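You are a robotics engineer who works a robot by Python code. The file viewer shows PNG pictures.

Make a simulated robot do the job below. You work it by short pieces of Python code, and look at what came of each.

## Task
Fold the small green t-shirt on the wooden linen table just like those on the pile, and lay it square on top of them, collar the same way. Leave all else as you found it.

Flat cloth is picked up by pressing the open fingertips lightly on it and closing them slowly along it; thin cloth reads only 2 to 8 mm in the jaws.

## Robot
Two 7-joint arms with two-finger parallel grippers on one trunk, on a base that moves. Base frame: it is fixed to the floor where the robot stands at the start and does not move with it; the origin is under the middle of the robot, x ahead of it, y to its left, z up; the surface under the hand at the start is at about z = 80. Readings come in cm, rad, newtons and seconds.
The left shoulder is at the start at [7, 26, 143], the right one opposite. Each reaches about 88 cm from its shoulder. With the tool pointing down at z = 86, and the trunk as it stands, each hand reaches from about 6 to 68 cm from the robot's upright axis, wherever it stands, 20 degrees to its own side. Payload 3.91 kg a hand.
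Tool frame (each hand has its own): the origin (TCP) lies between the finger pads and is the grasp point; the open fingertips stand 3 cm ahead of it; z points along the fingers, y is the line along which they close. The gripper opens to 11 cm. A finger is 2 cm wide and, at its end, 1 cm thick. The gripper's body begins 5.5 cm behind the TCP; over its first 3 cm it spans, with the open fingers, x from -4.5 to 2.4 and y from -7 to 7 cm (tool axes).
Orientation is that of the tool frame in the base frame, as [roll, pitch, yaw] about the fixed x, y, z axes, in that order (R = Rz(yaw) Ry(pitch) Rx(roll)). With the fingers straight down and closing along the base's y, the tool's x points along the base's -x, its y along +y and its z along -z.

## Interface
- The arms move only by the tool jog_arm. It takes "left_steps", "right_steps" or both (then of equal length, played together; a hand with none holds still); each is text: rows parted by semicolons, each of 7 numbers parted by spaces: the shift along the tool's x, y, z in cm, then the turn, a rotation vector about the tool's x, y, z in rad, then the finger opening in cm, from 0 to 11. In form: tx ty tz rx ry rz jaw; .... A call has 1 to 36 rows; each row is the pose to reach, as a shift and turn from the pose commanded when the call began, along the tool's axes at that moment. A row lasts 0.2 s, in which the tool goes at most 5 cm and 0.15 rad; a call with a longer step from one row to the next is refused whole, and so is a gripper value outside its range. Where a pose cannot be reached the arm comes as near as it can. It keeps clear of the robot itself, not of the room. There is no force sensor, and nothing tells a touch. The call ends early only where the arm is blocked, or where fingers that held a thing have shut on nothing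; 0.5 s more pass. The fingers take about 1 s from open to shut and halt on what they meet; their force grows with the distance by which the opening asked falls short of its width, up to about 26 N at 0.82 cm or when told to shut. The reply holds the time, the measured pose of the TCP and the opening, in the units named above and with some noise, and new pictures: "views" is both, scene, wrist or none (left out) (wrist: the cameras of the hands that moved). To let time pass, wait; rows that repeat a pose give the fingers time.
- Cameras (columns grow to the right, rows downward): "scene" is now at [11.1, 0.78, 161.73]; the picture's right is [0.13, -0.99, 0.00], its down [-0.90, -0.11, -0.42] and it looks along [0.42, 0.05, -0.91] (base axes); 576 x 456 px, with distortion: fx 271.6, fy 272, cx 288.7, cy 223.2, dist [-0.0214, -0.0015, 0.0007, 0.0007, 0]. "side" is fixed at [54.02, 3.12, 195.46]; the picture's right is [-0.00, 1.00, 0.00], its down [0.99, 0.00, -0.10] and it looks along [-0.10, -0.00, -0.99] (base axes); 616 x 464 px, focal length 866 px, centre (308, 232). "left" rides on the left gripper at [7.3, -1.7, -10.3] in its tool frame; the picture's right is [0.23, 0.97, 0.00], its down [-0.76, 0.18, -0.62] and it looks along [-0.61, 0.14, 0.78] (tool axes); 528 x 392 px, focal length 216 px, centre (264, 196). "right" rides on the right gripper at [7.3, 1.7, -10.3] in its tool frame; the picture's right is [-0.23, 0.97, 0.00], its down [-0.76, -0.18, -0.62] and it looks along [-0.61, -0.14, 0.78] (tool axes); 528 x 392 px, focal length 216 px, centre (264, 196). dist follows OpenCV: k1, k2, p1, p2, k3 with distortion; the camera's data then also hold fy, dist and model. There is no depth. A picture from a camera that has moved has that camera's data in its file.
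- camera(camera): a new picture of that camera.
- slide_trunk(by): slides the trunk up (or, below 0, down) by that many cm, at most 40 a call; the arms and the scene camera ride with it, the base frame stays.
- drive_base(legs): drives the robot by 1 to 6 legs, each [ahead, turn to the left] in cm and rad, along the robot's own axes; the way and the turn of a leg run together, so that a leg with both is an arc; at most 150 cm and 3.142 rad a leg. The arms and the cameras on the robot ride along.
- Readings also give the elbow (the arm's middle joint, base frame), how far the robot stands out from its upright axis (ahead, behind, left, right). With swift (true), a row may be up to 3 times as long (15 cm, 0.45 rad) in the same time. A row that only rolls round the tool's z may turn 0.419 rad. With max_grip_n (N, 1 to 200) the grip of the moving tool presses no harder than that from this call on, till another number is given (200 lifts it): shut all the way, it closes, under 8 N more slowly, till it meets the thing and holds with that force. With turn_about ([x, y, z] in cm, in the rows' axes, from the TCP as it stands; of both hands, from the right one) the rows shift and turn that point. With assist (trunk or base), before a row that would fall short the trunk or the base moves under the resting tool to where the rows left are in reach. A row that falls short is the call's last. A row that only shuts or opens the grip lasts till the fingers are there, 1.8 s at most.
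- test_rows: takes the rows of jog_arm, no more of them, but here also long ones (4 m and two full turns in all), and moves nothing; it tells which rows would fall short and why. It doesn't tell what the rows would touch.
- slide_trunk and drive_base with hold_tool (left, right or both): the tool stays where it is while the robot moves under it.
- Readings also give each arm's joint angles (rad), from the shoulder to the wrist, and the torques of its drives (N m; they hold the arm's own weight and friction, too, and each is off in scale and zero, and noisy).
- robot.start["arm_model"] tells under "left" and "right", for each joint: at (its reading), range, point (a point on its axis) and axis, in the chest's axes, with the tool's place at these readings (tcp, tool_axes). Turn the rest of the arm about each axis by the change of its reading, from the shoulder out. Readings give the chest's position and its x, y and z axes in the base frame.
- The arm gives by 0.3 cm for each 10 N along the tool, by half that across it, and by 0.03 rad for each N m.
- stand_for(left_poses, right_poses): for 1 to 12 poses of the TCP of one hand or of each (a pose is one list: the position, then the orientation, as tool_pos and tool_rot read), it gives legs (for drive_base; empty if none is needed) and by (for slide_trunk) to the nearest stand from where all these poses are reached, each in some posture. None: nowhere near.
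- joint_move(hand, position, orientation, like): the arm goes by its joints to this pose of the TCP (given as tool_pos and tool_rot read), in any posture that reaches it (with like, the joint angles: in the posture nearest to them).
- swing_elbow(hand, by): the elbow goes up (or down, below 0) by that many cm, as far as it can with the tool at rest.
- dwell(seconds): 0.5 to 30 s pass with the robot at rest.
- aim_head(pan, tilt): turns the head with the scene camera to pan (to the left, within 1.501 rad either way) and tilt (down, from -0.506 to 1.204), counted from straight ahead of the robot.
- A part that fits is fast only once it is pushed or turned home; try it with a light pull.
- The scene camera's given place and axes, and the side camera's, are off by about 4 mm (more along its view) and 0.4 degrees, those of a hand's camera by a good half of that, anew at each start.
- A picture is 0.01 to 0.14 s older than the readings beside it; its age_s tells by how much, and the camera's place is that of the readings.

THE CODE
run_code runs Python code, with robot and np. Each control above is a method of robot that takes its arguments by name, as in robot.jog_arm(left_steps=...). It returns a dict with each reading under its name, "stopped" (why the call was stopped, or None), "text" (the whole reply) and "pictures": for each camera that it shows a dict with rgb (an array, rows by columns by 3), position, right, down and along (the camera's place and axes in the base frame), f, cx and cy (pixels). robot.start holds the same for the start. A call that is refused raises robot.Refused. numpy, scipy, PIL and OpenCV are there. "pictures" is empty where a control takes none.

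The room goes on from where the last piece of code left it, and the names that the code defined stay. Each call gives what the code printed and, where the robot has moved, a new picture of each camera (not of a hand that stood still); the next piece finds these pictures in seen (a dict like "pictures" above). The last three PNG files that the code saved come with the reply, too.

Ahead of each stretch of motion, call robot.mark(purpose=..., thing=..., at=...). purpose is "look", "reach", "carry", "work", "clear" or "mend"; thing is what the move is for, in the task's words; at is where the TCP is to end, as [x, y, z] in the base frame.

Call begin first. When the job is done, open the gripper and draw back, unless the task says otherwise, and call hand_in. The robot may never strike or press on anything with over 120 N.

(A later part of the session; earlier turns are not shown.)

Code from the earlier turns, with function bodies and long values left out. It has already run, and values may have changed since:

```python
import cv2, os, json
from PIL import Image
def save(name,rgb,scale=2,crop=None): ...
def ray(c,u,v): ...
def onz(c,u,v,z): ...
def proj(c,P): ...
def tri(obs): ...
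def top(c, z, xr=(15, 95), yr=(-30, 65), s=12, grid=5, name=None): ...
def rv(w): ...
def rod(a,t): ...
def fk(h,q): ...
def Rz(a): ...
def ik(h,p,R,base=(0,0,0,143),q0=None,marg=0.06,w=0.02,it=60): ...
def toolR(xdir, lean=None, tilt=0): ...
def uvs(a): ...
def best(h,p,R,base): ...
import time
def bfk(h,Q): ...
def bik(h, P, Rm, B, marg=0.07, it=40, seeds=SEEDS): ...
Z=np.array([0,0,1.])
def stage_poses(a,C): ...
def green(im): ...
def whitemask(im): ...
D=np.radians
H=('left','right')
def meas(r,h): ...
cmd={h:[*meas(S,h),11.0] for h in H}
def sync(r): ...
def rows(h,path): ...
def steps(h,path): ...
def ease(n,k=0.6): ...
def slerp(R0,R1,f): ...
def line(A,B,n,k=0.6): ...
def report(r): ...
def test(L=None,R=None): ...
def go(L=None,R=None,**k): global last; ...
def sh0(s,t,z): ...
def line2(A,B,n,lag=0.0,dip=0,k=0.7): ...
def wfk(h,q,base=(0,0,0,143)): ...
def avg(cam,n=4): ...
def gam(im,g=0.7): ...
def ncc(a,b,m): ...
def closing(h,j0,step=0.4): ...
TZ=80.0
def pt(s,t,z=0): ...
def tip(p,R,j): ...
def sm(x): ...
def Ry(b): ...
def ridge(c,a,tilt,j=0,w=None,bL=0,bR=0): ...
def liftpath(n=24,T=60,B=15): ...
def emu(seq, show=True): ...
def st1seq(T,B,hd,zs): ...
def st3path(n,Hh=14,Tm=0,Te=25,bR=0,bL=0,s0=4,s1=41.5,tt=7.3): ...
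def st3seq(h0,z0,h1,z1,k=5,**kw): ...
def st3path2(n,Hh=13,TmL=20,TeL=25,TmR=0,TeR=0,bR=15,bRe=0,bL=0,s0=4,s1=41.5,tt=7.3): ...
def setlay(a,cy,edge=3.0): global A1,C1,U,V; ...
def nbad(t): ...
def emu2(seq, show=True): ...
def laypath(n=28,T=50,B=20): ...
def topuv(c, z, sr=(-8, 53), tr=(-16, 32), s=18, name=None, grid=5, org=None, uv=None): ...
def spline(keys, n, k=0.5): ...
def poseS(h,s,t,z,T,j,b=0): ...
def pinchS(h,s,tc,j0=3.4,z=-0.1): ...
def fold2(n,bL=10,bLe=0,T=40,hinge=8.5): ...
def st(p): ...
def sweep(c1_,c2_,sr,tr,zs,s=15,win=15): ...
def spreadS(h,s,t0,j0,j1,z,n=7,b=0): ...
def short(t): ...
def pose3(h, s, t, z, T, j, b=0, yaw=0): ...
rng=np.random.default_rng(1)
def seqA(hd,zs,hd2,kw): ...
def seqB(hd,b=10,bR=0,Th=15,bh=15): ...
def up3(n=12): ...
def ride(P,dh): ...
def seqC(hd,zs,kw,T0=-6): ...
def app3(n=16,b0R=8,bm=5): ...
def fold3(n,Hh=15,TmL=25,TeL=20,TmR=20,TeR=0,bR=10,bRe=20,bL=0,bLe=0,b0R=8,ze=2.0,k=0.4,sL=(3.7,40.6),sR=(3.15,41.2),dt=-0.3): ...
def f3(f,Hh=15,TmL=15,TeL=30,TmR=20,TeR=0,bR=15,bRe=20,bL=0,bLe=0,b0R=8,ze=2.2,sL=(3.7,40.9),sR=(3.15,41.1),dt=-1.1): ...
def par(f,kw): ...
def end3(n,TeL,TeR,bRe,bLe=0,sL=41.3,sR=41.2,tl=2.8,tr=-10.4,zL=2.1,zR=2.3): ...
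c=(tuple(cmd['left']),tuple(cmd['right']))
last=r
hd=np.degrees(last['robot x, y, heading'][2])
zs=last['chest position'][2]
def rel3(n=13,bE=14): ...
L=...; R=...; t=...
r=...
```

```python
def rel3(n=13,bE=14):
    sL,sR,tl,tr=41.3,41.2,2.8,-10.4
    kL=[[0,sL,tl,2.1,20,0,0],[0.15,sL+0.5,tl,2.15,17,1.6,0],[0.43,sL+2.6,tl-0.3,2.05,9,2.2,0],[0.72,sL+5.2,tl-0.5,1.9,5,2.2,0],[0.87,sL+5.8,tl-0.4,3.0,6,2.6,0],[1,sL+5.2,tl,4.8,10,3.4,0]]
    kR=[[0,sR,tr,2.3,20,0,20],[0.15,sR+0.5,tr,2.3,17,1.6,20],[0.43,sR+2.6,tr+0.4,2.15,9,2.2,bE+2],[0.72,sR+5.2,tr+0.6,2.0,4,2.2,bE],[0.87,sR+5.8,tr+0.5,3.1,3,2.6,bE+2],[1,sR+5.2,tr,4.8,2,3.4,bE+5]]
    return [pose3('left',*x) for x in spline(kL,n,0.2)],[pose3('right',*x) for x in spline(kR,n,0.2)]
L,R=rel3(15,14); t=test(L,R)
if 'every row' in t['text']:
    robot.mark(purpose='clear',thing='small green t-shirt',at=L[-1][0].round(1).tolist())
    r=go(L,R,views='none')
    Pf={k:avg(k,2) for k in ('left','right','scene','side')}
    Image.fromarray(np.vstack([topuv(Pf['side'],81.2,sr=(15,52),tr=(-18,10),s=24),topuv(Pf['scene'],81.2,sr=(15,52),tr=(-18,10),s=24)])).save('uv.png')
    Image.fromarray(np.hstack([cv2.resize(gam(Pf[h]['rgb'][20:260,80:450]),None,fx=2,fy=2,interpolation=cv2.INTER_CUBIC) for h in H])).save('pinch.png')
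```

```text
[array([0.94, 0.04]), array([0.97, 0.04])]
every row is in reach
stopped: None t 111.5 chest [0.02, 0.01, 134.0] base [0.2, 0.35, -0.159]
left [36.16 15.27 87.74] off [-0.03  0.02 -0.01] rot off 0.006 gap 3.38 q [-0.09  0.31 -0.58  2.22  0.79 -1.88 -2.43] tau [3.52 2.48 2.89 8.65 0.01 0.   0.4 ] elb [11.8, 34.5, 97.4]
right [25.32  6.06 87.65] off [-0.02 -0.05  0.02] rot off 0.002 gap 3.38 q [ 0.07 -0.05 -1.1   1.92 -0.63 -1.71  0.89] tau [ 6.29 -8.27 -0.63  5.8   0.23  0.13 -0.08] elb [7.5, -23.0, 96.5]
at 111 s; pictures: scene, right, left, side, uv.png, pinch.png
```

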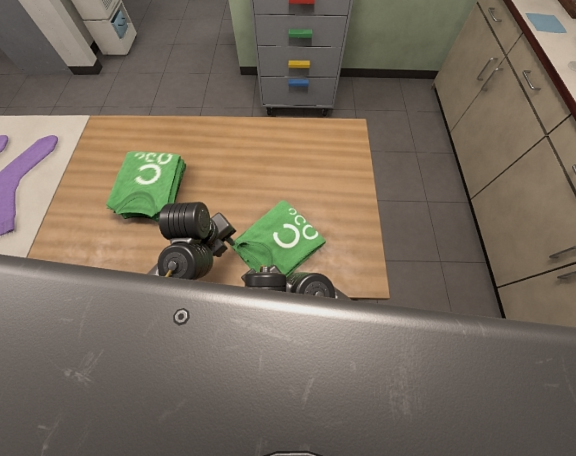

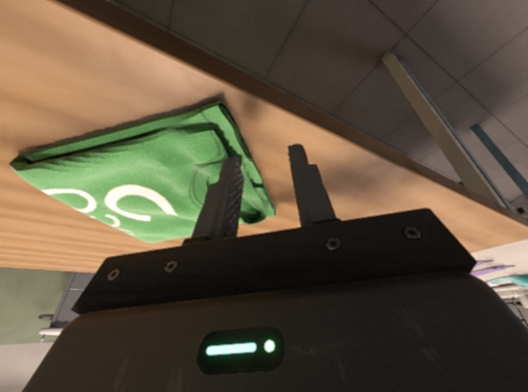

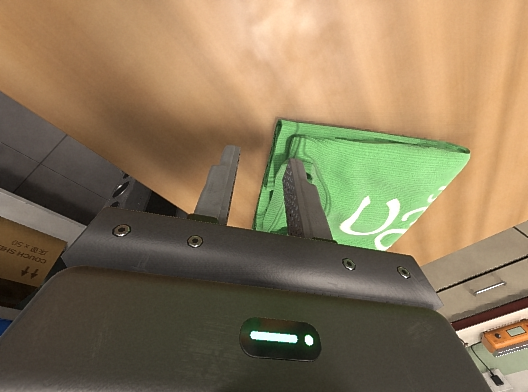

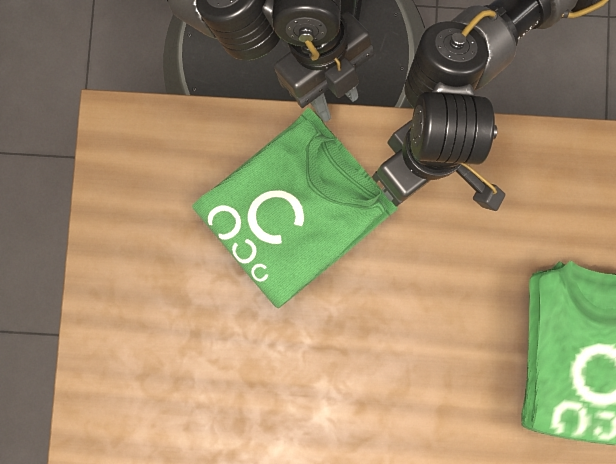

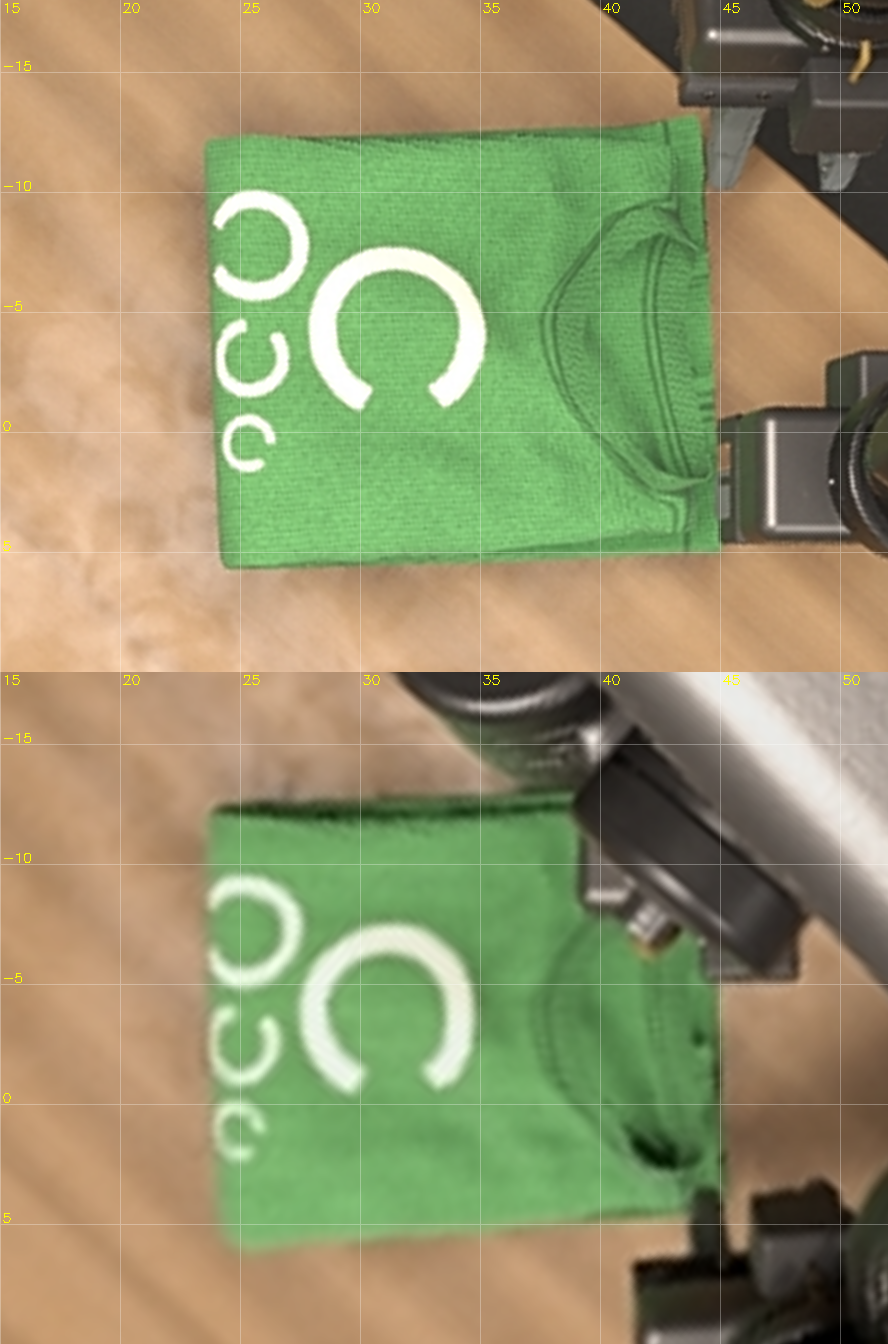

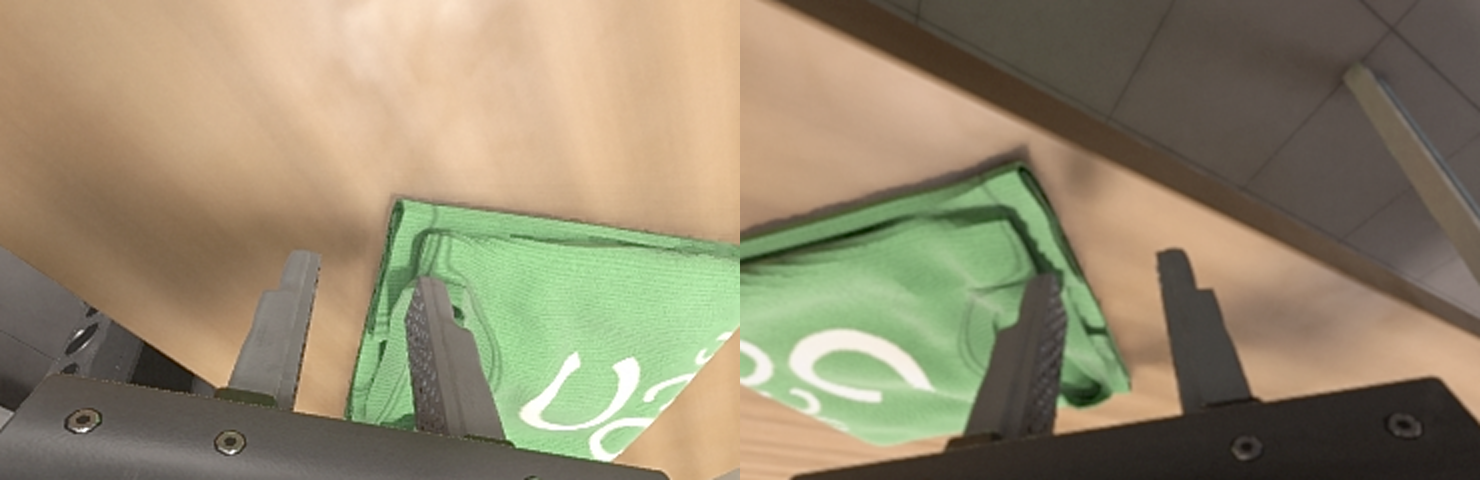

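```python
hd=np.degrees(last['robot x, y, heading'][2]); zs=last['chest position'][2]; B0=(*last['robot x, y, heading'][:2],hd,zs)
F0=pt(23.9,-3.3); AP=D(40.2)
FP=np.array([68.5,39.5,TZ]); AF=D(84.8); ZP=5.4
WL,WR=7.0,-6.9
def pair(c,a,TL,TR,j,bL=0,bR=0,dzR=0):
    u,v=uvs(a)
    return tip(c+WL*v,toolR(v,u,D(TL))@Ry(-D(bL)),j),tip(c+WR*v+Z*dzR,toolR(-v,u,D(TR))@Ry(-D(bR)),j)
def onF(F,a,d,z): return F+d*uvs(a)[0]+z*Z
J4=6.5; DI=11.7   # the inner fingers' inner faces, from the fold edge
def app4(n=9,bR=8):
    g=pair(onF(F0,AP,DI+J4/2,0.7),AP,-2,-2,J4,0,bR,0.12); m=pair(onF(F0,AP,DI+J4/2+0.6,4.4),AP,3,0,J4,0,bR+5)
    return [line(cmd[h],m[i],n-3,0.3)+line(m[i],g[i],4,0.4) for i,h in enumerate(H)]
def pinch4(bR=8):
    js=list(np.arange(J4-0.32,1.9,-0.32))+[1.4,0]
    P=[pair(onF(F0,AP,DI+max(j,1.9)/2,0.7),AP,-2*max(j,1.9)/J4,-2*max(j,1.9)/J4,j,0,bR,0.12) for j in js]
    return [p[0] for p in P],[p[1] for p in P]
def lift4(n,TL=22,TR=15,bR=15,bL=0,dend=-3,da=8):
    K=spline([[0,DI+0.95,0.7,0,0,0,8,0],[0.2,DI-0.3,4.5,0,TL*.3,TR*.3,bR*.5+5,0],[0.6,3,14.5,da*.4,TL*.8,TR*.8,bR,bL],[1,dend,21,da,TL,TR,bR,bL]],n,0.6)
    P=[pair(onF(F0,AP,k[0],k[1]),AP+D(k[2]),k[3],k[4],0,k[6],k[5]) for k in K]
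    return [p[0] for p in P],[p[1] for p in P]
def lay4(n,T=20,bR=8,bRe=0):
    K=spline([[0,0.5,ZP+13.8,T,bR],[0.15,1.3,ZP+11.8,T,bR],[0.6,7.6,ZP+6.2,T*0.8,bR],[0.85,11.6,ZP+2.6,T*0.3,(bR+bRe)/2],[1,DI+0.95,ZP+0.9,0,bRe]],n,0.5)
    return [pair(onF(FP,AF,k[0],k[1]),AF,k[2],k[2],0,0,k[3]) for k in K]
def carried(P,b0,b1):
    Q=Rz(D(b1[2]-b0[2]));o0=np.array([b0[0],b0[1],0]);o1=np.array([b1[0],b1[1],0]);return (o1+Q@(P[0]-o0),Q@P[1],P[2])
aL,aR=app4(6);cL,cR=pinch4()
print(short(emu2([(l,r,B0) for l,r in zip(aL+cL,aR+cR)],False)))
for kwl in (dict(),dict(TL=30,TR=25,bR=20),dict(TL=30,TR=10,bR=25,da=14)):
    lL,lR=lift4(8,**kwl); base=[(l,r,B0) for l,r in zip(aL+cL[-1:]+lL,aR+cR[-1:]+lR)]
    print(kwl,short(emu2(base,False)))
    for h2,dist in ((25,14),(30,14),(30,18),(35,14),(35,18)):
        B1=(B0[0]+dist*np.cos(D(h2)),B0[1]+dist*np.sin(D(h2)),h2,zs)
        s0=(carried(lL[-1],B0,B1),carried(lR[-1],B0,B1)); top_=pair(onF(FP,AF,0.5,ZP+13.8),AF,20,20,0,0,8)
        seq=base+[(l,r,B1) for l,r in zip(line(s0[0],top_[0],5),line(s0[1],top_[1],5))]+[(l,r,B1) for l,r in lay4(8)]
        seq+=[(*pair(onF(FP,AF,DI+3.4,ZP+z),AF,0,0,6.8),B1) for z in (0.9,6)]
        print('  ',h2,dist,short(emu2(seq,False)))
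```

```text
ok
{} left: row 16 (row 16: the arm would meet the robot's body; short by 0.9 cm and 0.017 rad[post]) | right: row 11 (row 11: the arm would meet the robot's body; short by 2.0 cm and 0.035 rad[po
   25 14 left: row 16 (row 16: the arm would meet the robot's body; short by 0.9 cm and 0.017 rad[post]) | right: row 11 (row 11: the arm would meet the robot's body; short by 2.0 cm and 0.035 rad[po
   30 14 left: row 16 (row 16: the arm would meet the robot's body; short by 0.9 cm and 0.017 rad[post]) | right: row 11 (row 11: the arm would meet the robot's body; short by 2.0 cm and 0.035 rad[po
   30 18 left: row 16 (row 16: the arm would meet the robot's body; short by 0.9 cm and 0.017 rad[post]) | right: row 11 (row 11: the arm would meet the robot's body; short by 2.0 cm and 0.035 rad[po
   35 14 left: row 16 (row 16: the arm would meet the robot's body; short by 0.9 cm and 0.017 rad[post]) | right: row 11 (row 11: the arm would meet the robot's body; short by 2.0 cm and 0.035 rad[po
   35 18 left: row 16 (row 16: the arm would meet the robot's body; short by 0.9 cm and 0.017 rad[post]) | right: row 11 (row 11: the arm would meet the robot's body; short by 2.0 cm and 0.035 rad[po
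{'TL': 30, 'TR': 25, 'bR': 20} right: row 12 (row 12: the arm would meet the robot's body; short by 1.9 cm and 0.035 rad[post])
   25 14 left: row 31 (row 31: joint 6 at its end ; short by 2.0 cm and 0.0 rad[post]) | right: row 12 (row 12: the arm would meet the robot's body; short by 1.9 cm and 0.035 rad[post])
   30 14 left: row 31 (row 31: joint 6 at its end ; short by 0.4 cm and 0.0 rad[post]) | right: row 12 (row 12: the arm would meet the robot's body; short by 1.9 cm and 0.035 rad[post])
   30 18 left: row 31 (row 31: joint 6 at its end ; short by 2.7 cm and 0.0 rad[post]) | right: row 12 (row 12: the arm would meet the robot's body; short by 1.9 cm and 0.035 rad[post])
   35 14 left: row 20 (row 20: the arm would meet the robot's body; short by 3.7 cm and 0.052 rad[post]) | right: row 12 (row 12: the arm would meet the robot's body; short by 1.9 cm and 0.035 rad[po
   35 18 left: row 20 (row 20: the arm would meet the robot's body; short by 1.1 cm and 0.017 rad[post]) | right: row 12 (row 12: the arm would meet the robot's body; short by 1.9 cm and 0.035 rad[po
{'TL': 30, 'TR': 10, 'bR': 25, 'da': 14} right: row 12 (row 12: the arm would meet the robot's body; short by 0.7 cm and 0.017 rad[post])
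   25 14 left: row 31 (row 31: joint 6 at its end ; short by 2.0 cm and 0.0 rad[post]) | right: row 12 (row 12: the arm would meet the robot's body; short by 0.7 cm and 0.017 rad[post])
   30 14 left: row 31 (row 31: joint 6 at its end ; short by 0.4 cm and 0.0 rad[post]) | right: row 12 (row 12: the arm would meet the robot's body; short by 0.7 cm and 0.017 rad[post])
   30 18 left: row 31 (row 31: joint 6 at its end ; short by 2.7 cm and 0.0 rad[post]) | right: row 12 (row 12: the arm would meet the robot's body; short by 0.7 cm and 0.017 rad[post])
   35 14 left: row 20 (row 20: the arm would meet the robot's body; short by 3.2 cm and 0.052 rad[post]) | right: row 12 (row 12: the arm would meet the robot's body; short by 0.7 cm and 0.017 rad[po
   35 18 left: row 20 (row 20: the arm would meet the robot's body; short by 0.9 cm and 0.017 rad[post]) | right: row 12 (row 12: the arm would meet the robot's body; short by 0.7 cm and 0.017 rad[po
at 111 s; pictures: scene, side
```

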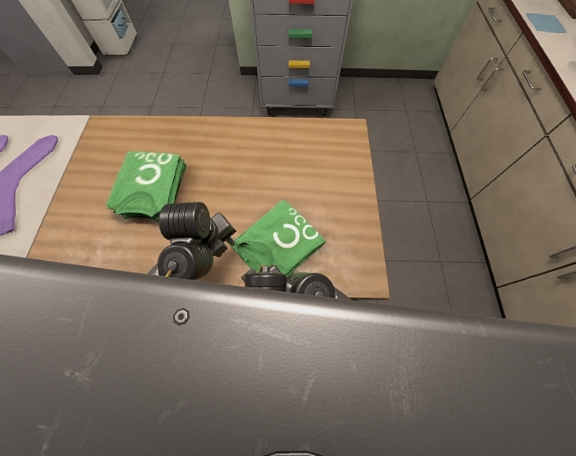

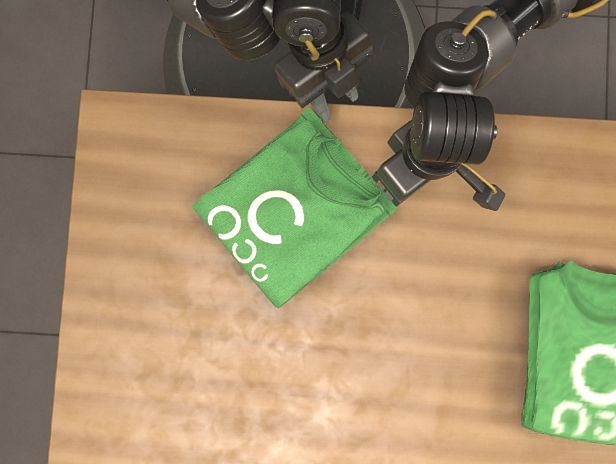

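```python
UP=9.0
def lift4(n,TL=22,TR=15,bR=15,bL=0,dend=-3,da=8,zt=20.5):
    K=spline([[0,DI+0.95,0.7+UP,0,0,0,8,0],[0.35,DI-4.5,0.7+UP+3,da*0.3,TL*.55,TR*.55,8+(bR-8)*0.7,bL*.5],[1,dend,zt,da,TL,TR,bR,bL]],n,0.6)
    P=[pair(onF(F0,AP,k[0],k[1]),AP+D(k[2]),k[3],k[4],0,k[6],k[5]) for k in K]
    return [p[0] for p in P],[p[1] for p in P]
Bu=(B0[0],B0[1],B0[2],zs+UP)
res=[];t0=time.time();good=[]
while time.time()-t0<35:
    kwl=dict(TL=int(rng.choice([20,30])),TR=int(rng.choice([10,20,30])),bR=int(rng.choice([15,22,28])),dend=int(rng.choice([-3,-7,2])),da=int(rng.choice([0,8,16])))
    lL,lR=lift4(10,**kwl); t=emu2([(l,r,B0) for l,r in zip(aL+cL[-1:],aR+cR[-1:])]+[(l,r,Bu) for l,r in zip(lL,lR)],False)
    if nbad(t)==0: good.append(kwl)
    res.append((nbad(t),kwl,short(t)[:90]))
res.sort(key=lambda x:x[0]);print(len(res),len(good))
for x in res[:10]: print(x)
res=[];t0=time.time()
while good and time.time()-t0<45:
    kwl=good[rng.integers(len(good))];h2=int(rng.choice([22,26,30,34]));dist=int(rng.choice([13,16,19]));T=int(rng.choice([15,25]));bRe=int(rng.choice([0,6]))
    lL,lR=lift4(7,**kwl); base=[(l,r,B0) for l,r in zip(aL+cL[-1:],aR+cR[-1:])]+[(l,r,Bu) for l,r in zip(lL,lR)]
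    B1=(B0[0]+dist*np.cos(D(h2)),B0[1]+dist*np.sin(D(h2)),h2,zs+UP)
    s0=(carried(lL[-1],B0,B1),carried(lR[-1],B0,B1)); top_=pair(onF(FP,AF,0.5,ZP+13.8),AF,T,T,0,0,8)
    seq=base+[(l,r,B1) for l,r in zip(line(s0[0],top_[0],5),line(s0[1],top_[1],5))]+[(l,r,B1) for l,r in lay4(9,T,8,bRe)]
    seq+=[(*pair(onF(FP,AF,DI+3.4,ZP+z),AF,0,0,6.8,0,bRe),B1) for z in (0.9,4)]
    t=emu2(seq,False);res.append((nbad(t),bRe,h2,dist,T,kwl,short(t)[:90]))
res.sort(key=lambda x:x[:2]);print(len(res))
for x in res[:20]: print(x)
```

```text
232 156
(0, {'TL': 20, 'TR': 10, 'bR': 22, 'dend': 2, 'da': 16}, 'ok')
(0, {'TL': 30, 'TR': 10, 'bR': 28, 'dend': -3, 'da': 8}, 'ok')
(0, {'TL': 30, 'TR': 30, 'bR': 22, 'dend': -3, 'da': 16}, 'ok')
(0, {'TL': 30, 'TR': 30, 'bR': 22, 'dend': 2, 'da': 16}, 'ok')
(0, {'TL': 20, 'TR': 30, 'bR': 22, 'dend': -3, 'da': 16}, 'ok')
(0, {'TL': 30, 'TR': 10, 'bR': 28, 'dend': 2, 'da': 16}, 'ok')
(0, {'TL': 30, 'TR': 10, 'bR': 22, 'dend': -3, 'da': 8}, 'ok')
(0, {'TL': 30, 'TR': 10, 'bR': 28, 'dend': -3, 'da': 16}, 'ok')
(0, {'TL': 20, 'TR': 20, 'bR': 28, 'dend': -7, 'da': 0}, 'ok')
(0, {'TL': 20, 'TR': 10, 'bR': 28, 'dend': -3, 'da': 8}, 'ok')
95
(1, 0, 26, 16, 15, {'TL': 30, 'TR': 10, 'bR': 28, 'dend': -3, 'da': 16}, "right: row 24 (row 24: the arm would meet the robot's body; short by 1.6 cm and 0.017 rad[")
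(1, 0, 26, 13, 15, {'TL': 30, 'TR': 10, 'bR': 28, 'dend': -3, 'da': 16}, "right: row 23 (row 23: the arm would meet the robot's body; short by 2.0 cm and 0.0 rad[po")
(1, 0, 26, 13, 15, {'TL': 20, 'TR': 20, 'bR': 15, 'dend': -7, 'da': 16}, "right: row 26 (row 26: the arm would meet the robot's body; short by 0.9 cm and 0.017 rad[")
(1, 0, 26, 19, 15, {'TL': 30, 'TR': 10, 'bR': 22, 'dend': -3, 'da': 8}, "right: row 26 (row 26: the arm would meet the robot's body; short by 2.5 cm and 0.052 rad[")
(1, 6, 30, 13, 15, {'TL': 20, 'TR': 20, 'bR': 22, 'dend': -3, 'da': 16}, "right: row 27 (row 27: the arm would meet the robot's body; short by 1.2 cm and 0.035 rad[")
(1, 6, 26, 16, 15, {'TL': 30, 'TR': 30, 'bR': 22, 'dend': -3, 'da': 16}, "right: row 26 (row 26: the arm would meet the robot's body; short by 1.5 cm and 0.035 rad[")
(1, 6, 26, 19, 15, {'TL': 20, 'TR': 20, 'bR': 28, 'dend': 2, 'da': 8}, "right: row 26 (row 26: the arm would meet the robot's body; short by 2.2 cm and 0.035 rad[")
(1, 6, 26, 19, 15, {'TL': 20, 'TR': 20, 'bR': 28, 'dend': -7, 'da': 0}, "right: row 26 (row 26: the arm would meet the robot's body; short by 2.2 cm and 0.035 rad[")
(2, 6, 22, 16, 25, {'TL': 20, 'TR': 10, 'bR': 28, 'dend': 2, 'da': 8}, "left: row 23 (row 23: the arm would meet the robot's body; short by 1.9 cm and 0.017 rad[p")
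(2, 6, 22, 16, 25, {'TL': 20, 'TR': 10, 'bR': 22, 'dend': -3, 'da': 8}, "left: row 22 (row 22: the arm would meet the robot's body; short by 1.3 cm and 0.0 rad[pos")
(3, 6, 22, 13, 15, {'TL': 20, 'TR': 30, 'bR': 28, 'dend': -3, 'da': 0}, "right: row 24 (row 24: the arm would meet the robot's body; short by 1.7 cm and 0.017 rad[")
(3, 6, 22, 13, 15, {'TL': 30, 'TR': 20, 'bR': 15, 'dend': -7, 'da': 16}, "right: row 24 (row 24: the arm would meet the robot's body; short by 0.9 cm and 0.0 rad[po")
(3, 6, 26, 13, 25, {'TL': 20, 'TR': 30, 'bR': 28, 'dend': -7, 'da': 16}, "left: row 18 (row 18: the arm would meet the robot's body; short by 3.5 cm and 0.035 rad[p")
(3, 6, 22, 13, 25, {'TL': 20, 'TR': 30, 'bR': 28, 'dend': -7, 'da': 16}, "right: row 28 (row 28: the arm would meet the robot's body; short by 1.2 cm and 0.087 rad[")
(4, 0, 26, 19, 25, {'TL': 20, 'TR': 10, 'bR': 22, 'dend': -3, 'da': 8}, "left: row 19 (row 19: the arm would meet the robot's body; short by 2.7 cm and 0.017 rad[p")
(4, 6, 26, 19, 25, {'TL': 20, 'TR': 30, 'bR': 22, 'dend': -3, 'da': 0}, "left: row 19 (row 19: the arm would meet the robot's body; short by 2.8 cm and 0.035 rad[p")
(5, 0, 22, 13, 25, {'TL': 20, 'TR': 10, 'bR': 28, 'dend': 2, 'da': 0}, "right: row 26 (row 26: the arm would meet the robot's body; short by 0.7 cm and 0.017 rad;")
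(5, 0, 26, 13, 25, {'TL': 20, 'TR': 30, 'bR': 15, 'dend': -3, 'da': 8}, "left: row 18 (row 18: the arm would meet the robot's body; short by 3.2 cm and 0.017 rad[p")
(5, 0, 26, 13, 25, {'TL': 20, 'TR': 10, 'bR': 28, 'dend': -3, 'da': 8}, "left: row 18 (row 18: the arm would meet the robot's body; short by 3.2 cm and 0.017 rad[p")
(5, 0, 22, 16, 25, {'TL': 20, 'TR': 20, 'bR': 28, 'dend': 2, 'da': 16}, "right: row 26 (row 26: the arm would meet the robot's body; short by 0.8 cm and 0.017 rad;")
at 111 s; pictures: scene, side
```

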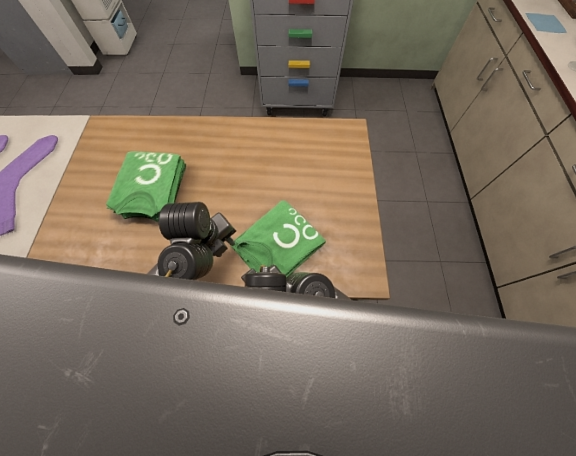

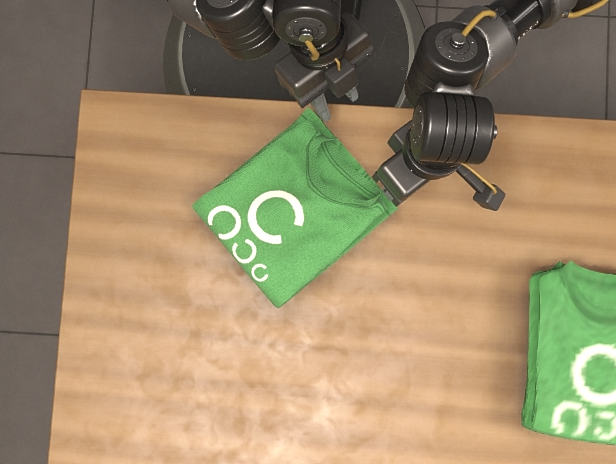

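```python
aL,aR=app4(10);cL,cR=pinch4()
t=test(aL+cL,aR+cR)
if 'every row' in t['text']:
    robot.mark(purpose='reach',thing='small green t-shirt',at=aL[-1][0].round(1).tolist())
    r=go(aL,aR,views='wrist'); pre=r['pictures']
    offs=[meas(r,h)[0][2]-cmd[h][0][2] for h in H]; print(offs)
    ims=[np.hstack([cv2.resize(gam(pre[h]['rgb'][60:240,140:390]),None,fx=2.9,fy=2.9,interpolation=cv2.INTER_CUBIC) for h in H])]
    if all(0.14<o<0.6 for o in offs) and not r['stopped']:
        r=go(cL,cR,views='wrist')
        ims.append(np.hstack([cv2.resize(gam(r['pictures'][h]['rgb'][60:240,140:390]),None,fx=2.9,fy=2.9,interpolation=cv2.INTER_CUBIC) for h in H]))
    Image.fromarray(np.vstack(ims)).save('pinch.png')
```

```text
[array([1.18, 0.03]), array([1.21, 0.03])]
every row is in reach
stopped: None t 114.2 chest [-0.12, 0.03, 134.05] base [0.19, 0.35, -0.158]
left [41.33  9.13 84.03] off [-0.05  0.    0.33] rot off 0.008 gap 6.45 q [ 0.15  0.17 -0.69  1.84  0.66 -1.94 -2.24] tau [ 4.93 -1.11  1.94  6.46  0.09  0.14  0.44] elb [19.5, 27.8, 97.2]
right [30.36 -0.06 83.99] off [-0.08  0.05  0.2 ] rot off 0.006 gap 6.5 q [-0.05 -0.14 -0.69  1.81 -0.49 -1.74  0.29] tau [ 5.08 -6.09 -2.38  4.8  -0.05 -0.26  0.03] elb [4.5, -19.8, 96.8]
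[np.float64(0.3318275189427169), np.float64(0.2010055274292597)]
stopped: None t 119.2 chest [-0.15, 0.02, 134.03] base [0.2, 0.35, -0.159]
left [42.75  7.38 84.09] off [-0.07 -0.05  0.39] rot off 0.007 gap 1.02 q [ 0.18  0.12 -0.67  1.78  0.64 -1.93 -2.25] tau [ 5.42 -1.25  2.56  4.93  0.21  0.62  0.34] elb [20.4, 25.9, 97.3]
right [31.81 -1.7  84.07] off [-0.07  0.11  0.28] rot off 0.008 gap 1.27 q [-0.03 -0.13 -0.66  1.81 -0.49 -1.74  0.27] tau [ 5.41 -5.06 -1.29  4.06 -0.1  -0.53 -0.15] elb [5.2, -20.4, 96.7]
at 120 s; pictures: scene, right, left, side, pinch.png
```

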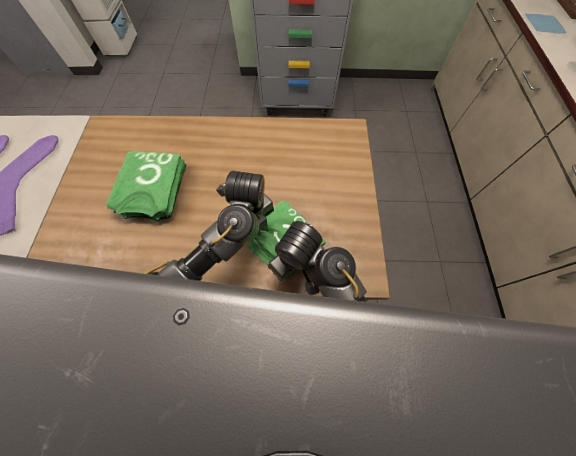

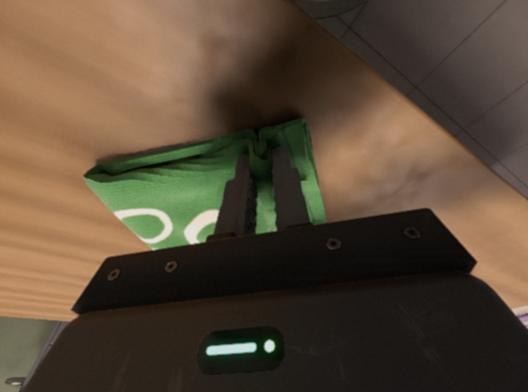

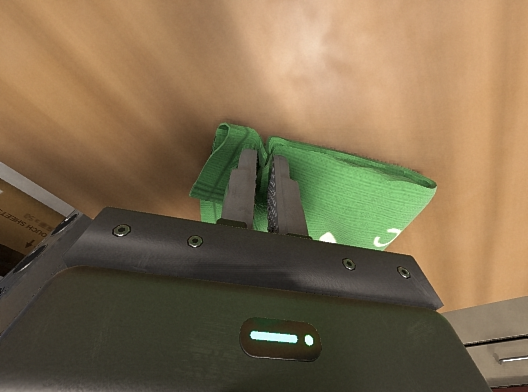

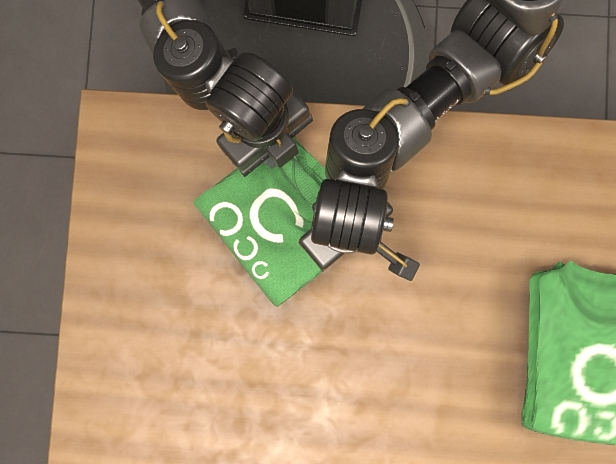

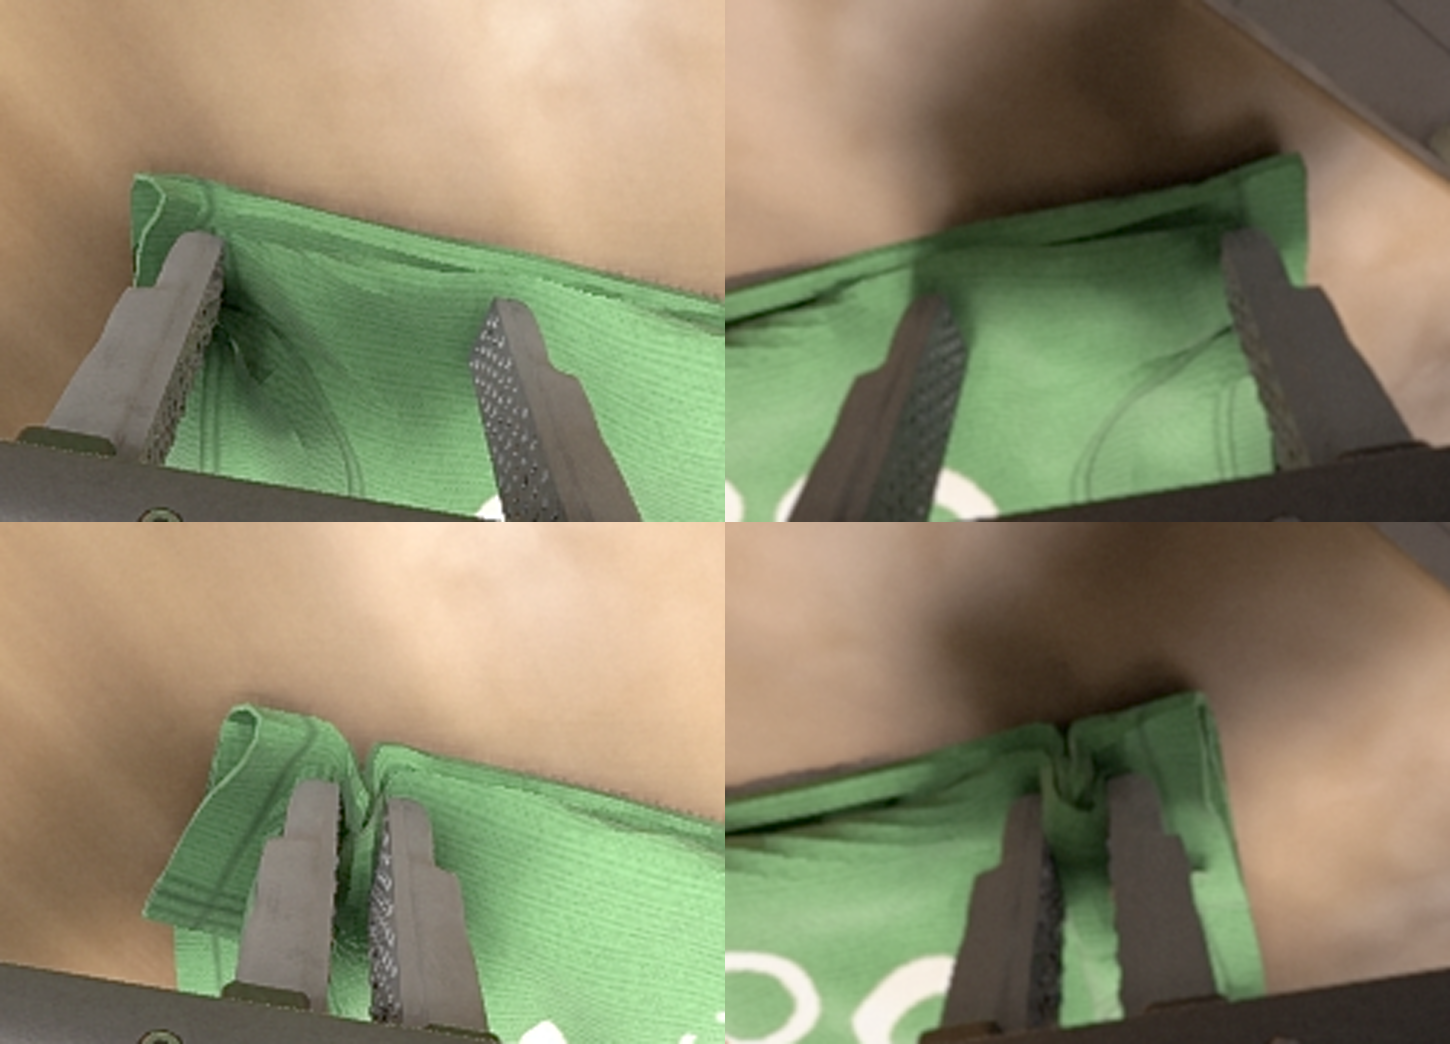

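```python
Pg={k:avg(k,6) for k in ('left','right','side')}
def enh(im,s):
    g=im.astype(np.float32); g=cv2.resize(g,None,fx=s,fy=s,interpolation=cv2.INTER_CUBIC)
    lo,hi=np.percentile(g[...,1],[1,97]); return (255*np.clip((g-lo*0.6)/(hi-lo*0.6),0,1)**0.8).astype(np.uint8)
Image.fromarray(np.hstack([enh(Pg['left']['rgb'][110:230,205:310],7),enh(Pg['right']['rgb'][110:230,215:320],7)])).save('pinch.png')
topuv(Pg['side'],81.5,sr=(20,48),tr=(-16,8),s=36,name='uv.png')
```

```text
at 135 s; pictures: pinch.png, uv.png
```

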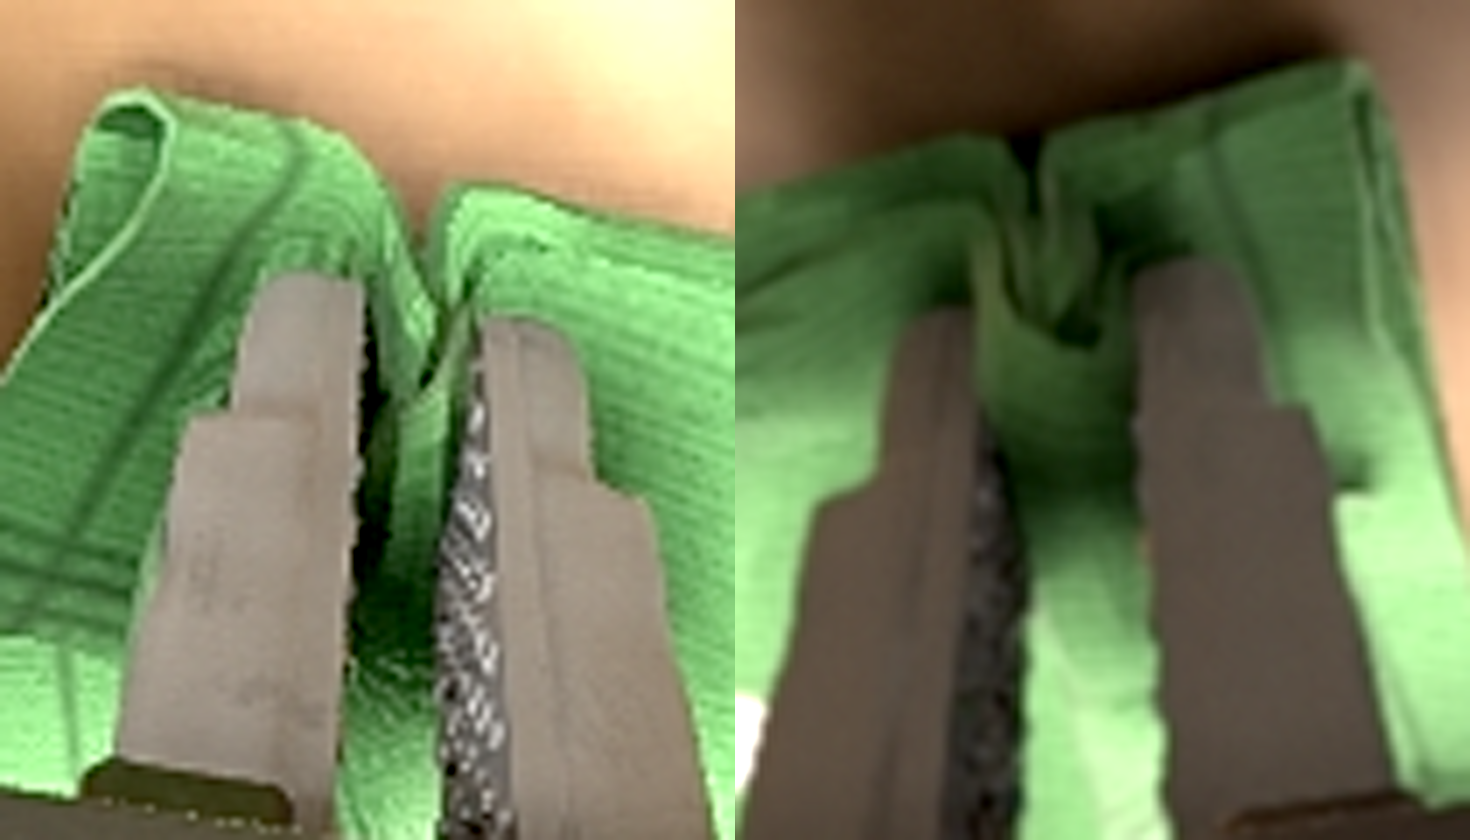

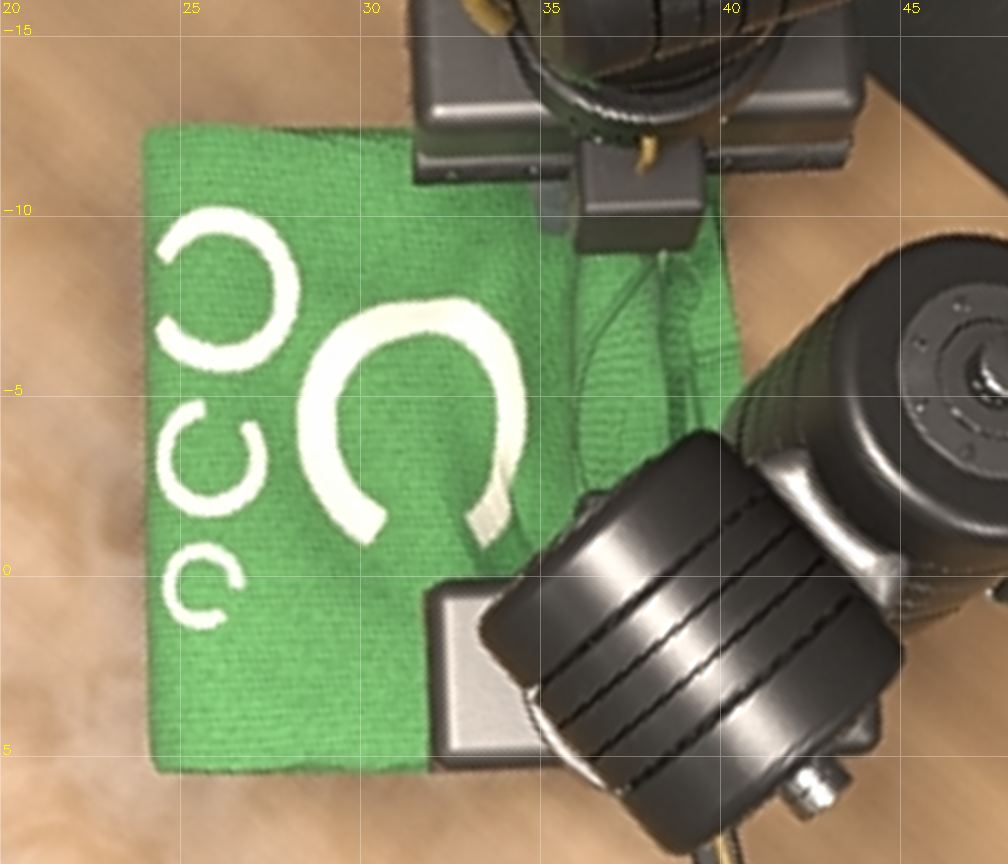

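```python
robot.mark(purpose='carry',thing='small green t-shirt',at=(onF(FP,AF,DI+0.95,ZP+3.9)+WL*uvs(AF)[1]).round(1).tolist())
r=robot.slide_trunk(by=8.8); last=r; report(r); sync(r)
Ph={k:avg(k,1) for k in ('left','right')}
Image.fromarray(np.hstack([cv2.resize(gam(Ph[h]['rgb'][40:240,140:390]),None,fx=2.9,fy=2.9,interpolation=cv2.INTER_CUBIC) for h in H])).save('pinch.png')
```

```text
stopped: None t 137.3 chest [0.08, -0.0, 142.74] base [0.2, 0.35, -0.159]
left [42.85  7.4  92.5 ] off [ 0.03 -0.03  8.8 ] rot off 0.007 gap 0.94 q [ 0.18  0.13 -0.69  1.77  0.68 -1.92 -2.26] tau [ 7.84 -1.72  3.01  8.3   0.12 -0.08  0.39] elb [20.6, 26.1, 106.0]
right [31.94 -1.83 92.57] off [ 0.06 -0.02  8.78] rot off 0.004 gap 1.24 q [-0.02 -0.12 -0.67  1.8  -0.46 -1.74  0.26] tau [ 6.61 -8.01 -1.88  6.38 -0.12 -0.13 -0.22] elb [5.3, -20.6, 105.4]
at 139 s; pictures: scene, right, left, side, pinch.png
```

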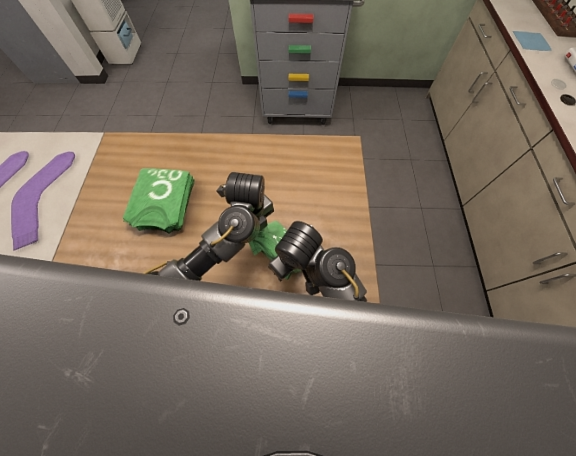

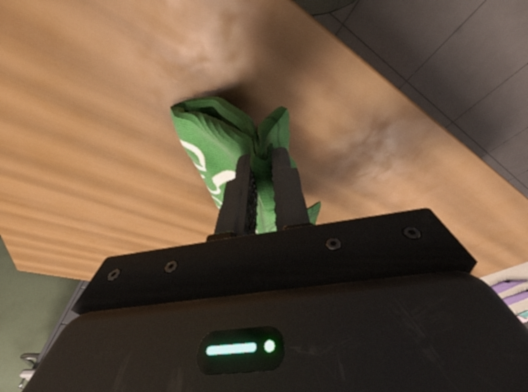

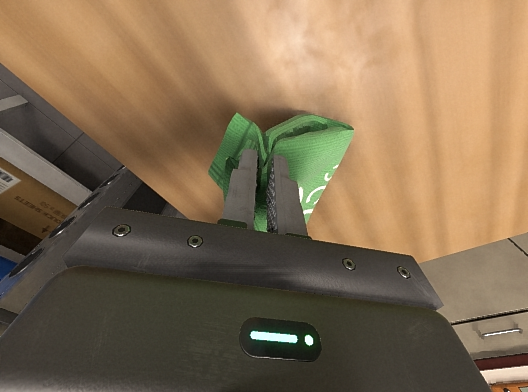

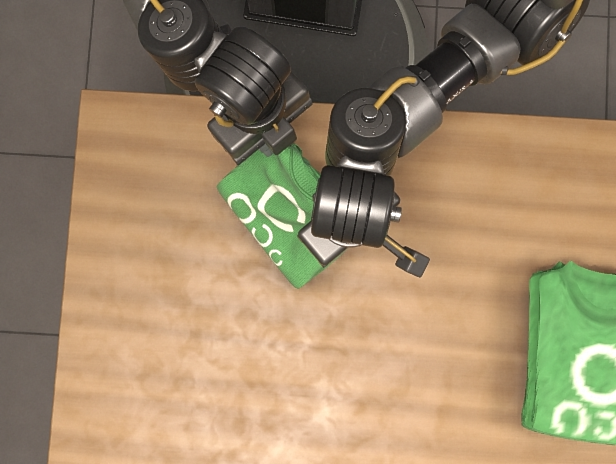

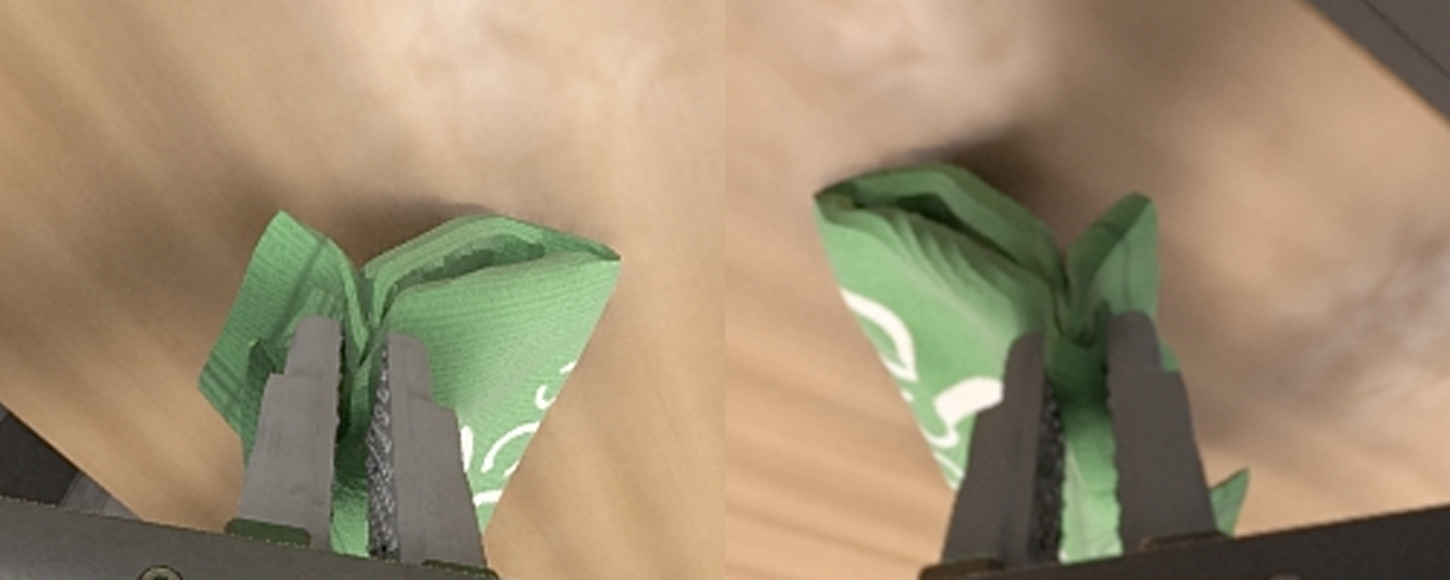

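```python
zs=last['chest position'][2]; Bu=(*last['robot x, y, heading'][:2],np.degrees(last['robot x, y, heading'][2]),zs); UP=8.8
def lay4(n,T=15,bR=16,bRe=6,TR=None,bL=0,zend=0.9,FP_=None):
    F=FP if FP_ is None else FP_; TR=T if TR is None else TR
    K=spline([[0,0.8,ZP+14.3,T,TR,bR,bL],[0.14,1.2,ZP+12.3,T,TR,bR,bL],[0.5,8.0,ZP+8.0,T*0.7,TR*0.7,bR,bL],[0.78,DI+0.9,ZP+4.2,T*0.15,TR*0.15,(bR+bRe)/2,bL/2],[1,DI+0.6,ZP+zend,0,0,bRe,0]],n,0.4)
    return [pair(onF(F,AF,k[0],k[1]),AF,k[2],k[3],0,k[5],k[4]) for k in K]
res=[];t0=time.time()
while time.time()-t0<60:
    kwl=dict(TL=int(rng.choice([15,22])),TR=int(rng.choice([10,20])),bR=int(rng.choice([18,24])),dend=int(rng.choice([-3,-7])),da=int(rng.choice([12,18])))
    h2=int(rng.choice([24,27,30]));dist=int(rng.choice([12,14,16]));k2=dict(T=int(rng.choice([10,15])),TR=int(rng.choice([5,15])),bR=int(rng.choice([12,18])),bRe=int(rng.choice([3,8])))
    lL,lR=lift4(9,**kwl); base=[(l,r,Bu) for l,r in zip(lL,lR)]
    B1=(Bu[0]+dist*np.cos(D(h2)),Bu[1]+dist*np.sin(D(h2)),h2,zs)
    s0=(carried(lL[-1],Bu,B1),carried(lR[-1],Bu,B1)); top_=pair(onF(FP,AF,0.8,ZP+14.3),AF,k2['T'],k2['TR'],0,0,k2['bR'])
    seq=base+[(l,r,B1) for l,r in zip(line(s0[0],top_[0],8),line(s0[1],top_[1],8))]+[(l,r,B1) for l,r in lay4(14,**k2)]
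    seq+=[(*pair(onF(FP,AF,DI+3.4,ZP+z),AF,T,T,6.8,0,k2['bRe']+db),B1) for z,T,db in ((0.9,0,0),(3,0,2),(6,6,8))]
    t=emu2(seq,False);res.append((nbad(t),k2['bRe'],h2,dist,k2,kwl,short(t)[:80]))
res.sort(key=lambda x:x[:2]);print(len(res),sum(x[0]==0 for x in res))
for x in res[:24]: print(x)
```

```text
1 0
(19, 3, 24, 16, {'T': 15, 'TR': 15, 'bR': 18, 'bRe': 3}, {'TL': 15, 'TR': 20, 'bR': 24, 'dend': -3, 'da': 12}, "right: row 16 (row 16: the arm would meet the robot's body; short by 1.9 cm and ")
at 143 s; pictures: scene, side
```

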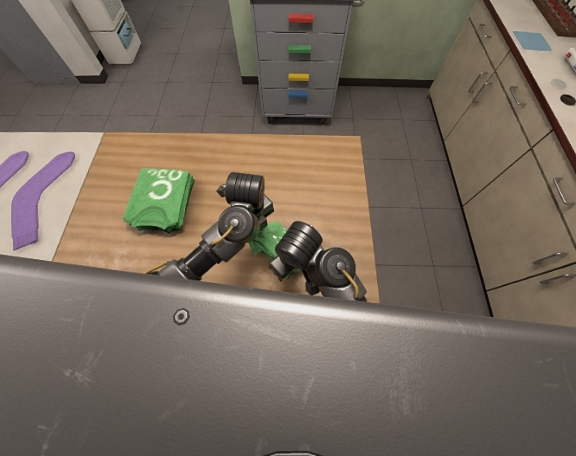

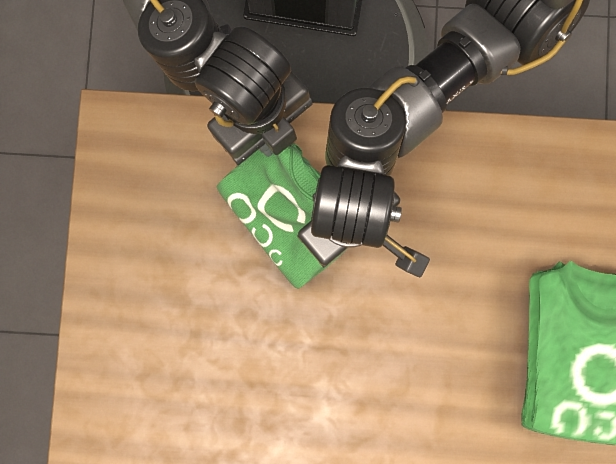

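```python
t0=time.time()
Ph2={k:avg(k,1) for k in ('left','right')}; print('pics',time.time()-t0)
Image.fromarray(np.vstack([np.hstack([cv2.resize(gam(P_[h]['rgb'][60:230,140:390]),None,fx=2.9,fy=2.9,interpolation=cv2.INTER_CUBIC) for h in H]) for P_ in (Ph,Ph2)])).save('pinch.png')
def trial(kwl,h2,dist,k2):
    lL,lR=lift4(9,**kwl); base=[(l,r,Bu) for l,r in zip(lL,lR)]
    B1=(Bu[0]+dist*np.cos(D(h2)),Bu[1]+dist*np.sin(D(h2)),h2,zs)
    s0=(carried(lL[-1],Bu,B1),carried(lR[-1],Bu,B1)); top_=pair(onF(FP,AF,0.8,ZP+14.3),AF,k2['T'],k2['TR'],0,0,k2['bR'])
    seq=base+[(l,r,B1) for l,r in zip(line(s0[0],top_[0],8),line(s0[1],top_[1],8))]+[(l,r,B1) for l,r in lay4(14,**k2)]
    seq+=[(*pair(onF(FP,AF,DI+3.4,ZP+z),AF,T,T,6.8,0,k2['bRe']+db),B1) for z,T,db in ((0.9,0,0),(3,0,2),(6,6,8))]
    return emu2(seq,False)
t1=time.time()
print(trial(dict(TL=20,TR=20,bR=22,dend=-3,da=16),30,13,dict(T=15,TR=15,bR=12,bRe=6))); print(time.time()-t1)
```

```text
pics 0.4225740432739258
right hand would fall short: row 25 (row 25: the arm would meet the robot's body; short by 0.9 cm and 0.017 rad[post])
0.2731926441192627
at 143 s; pictures: scene, side, pinch.png
```

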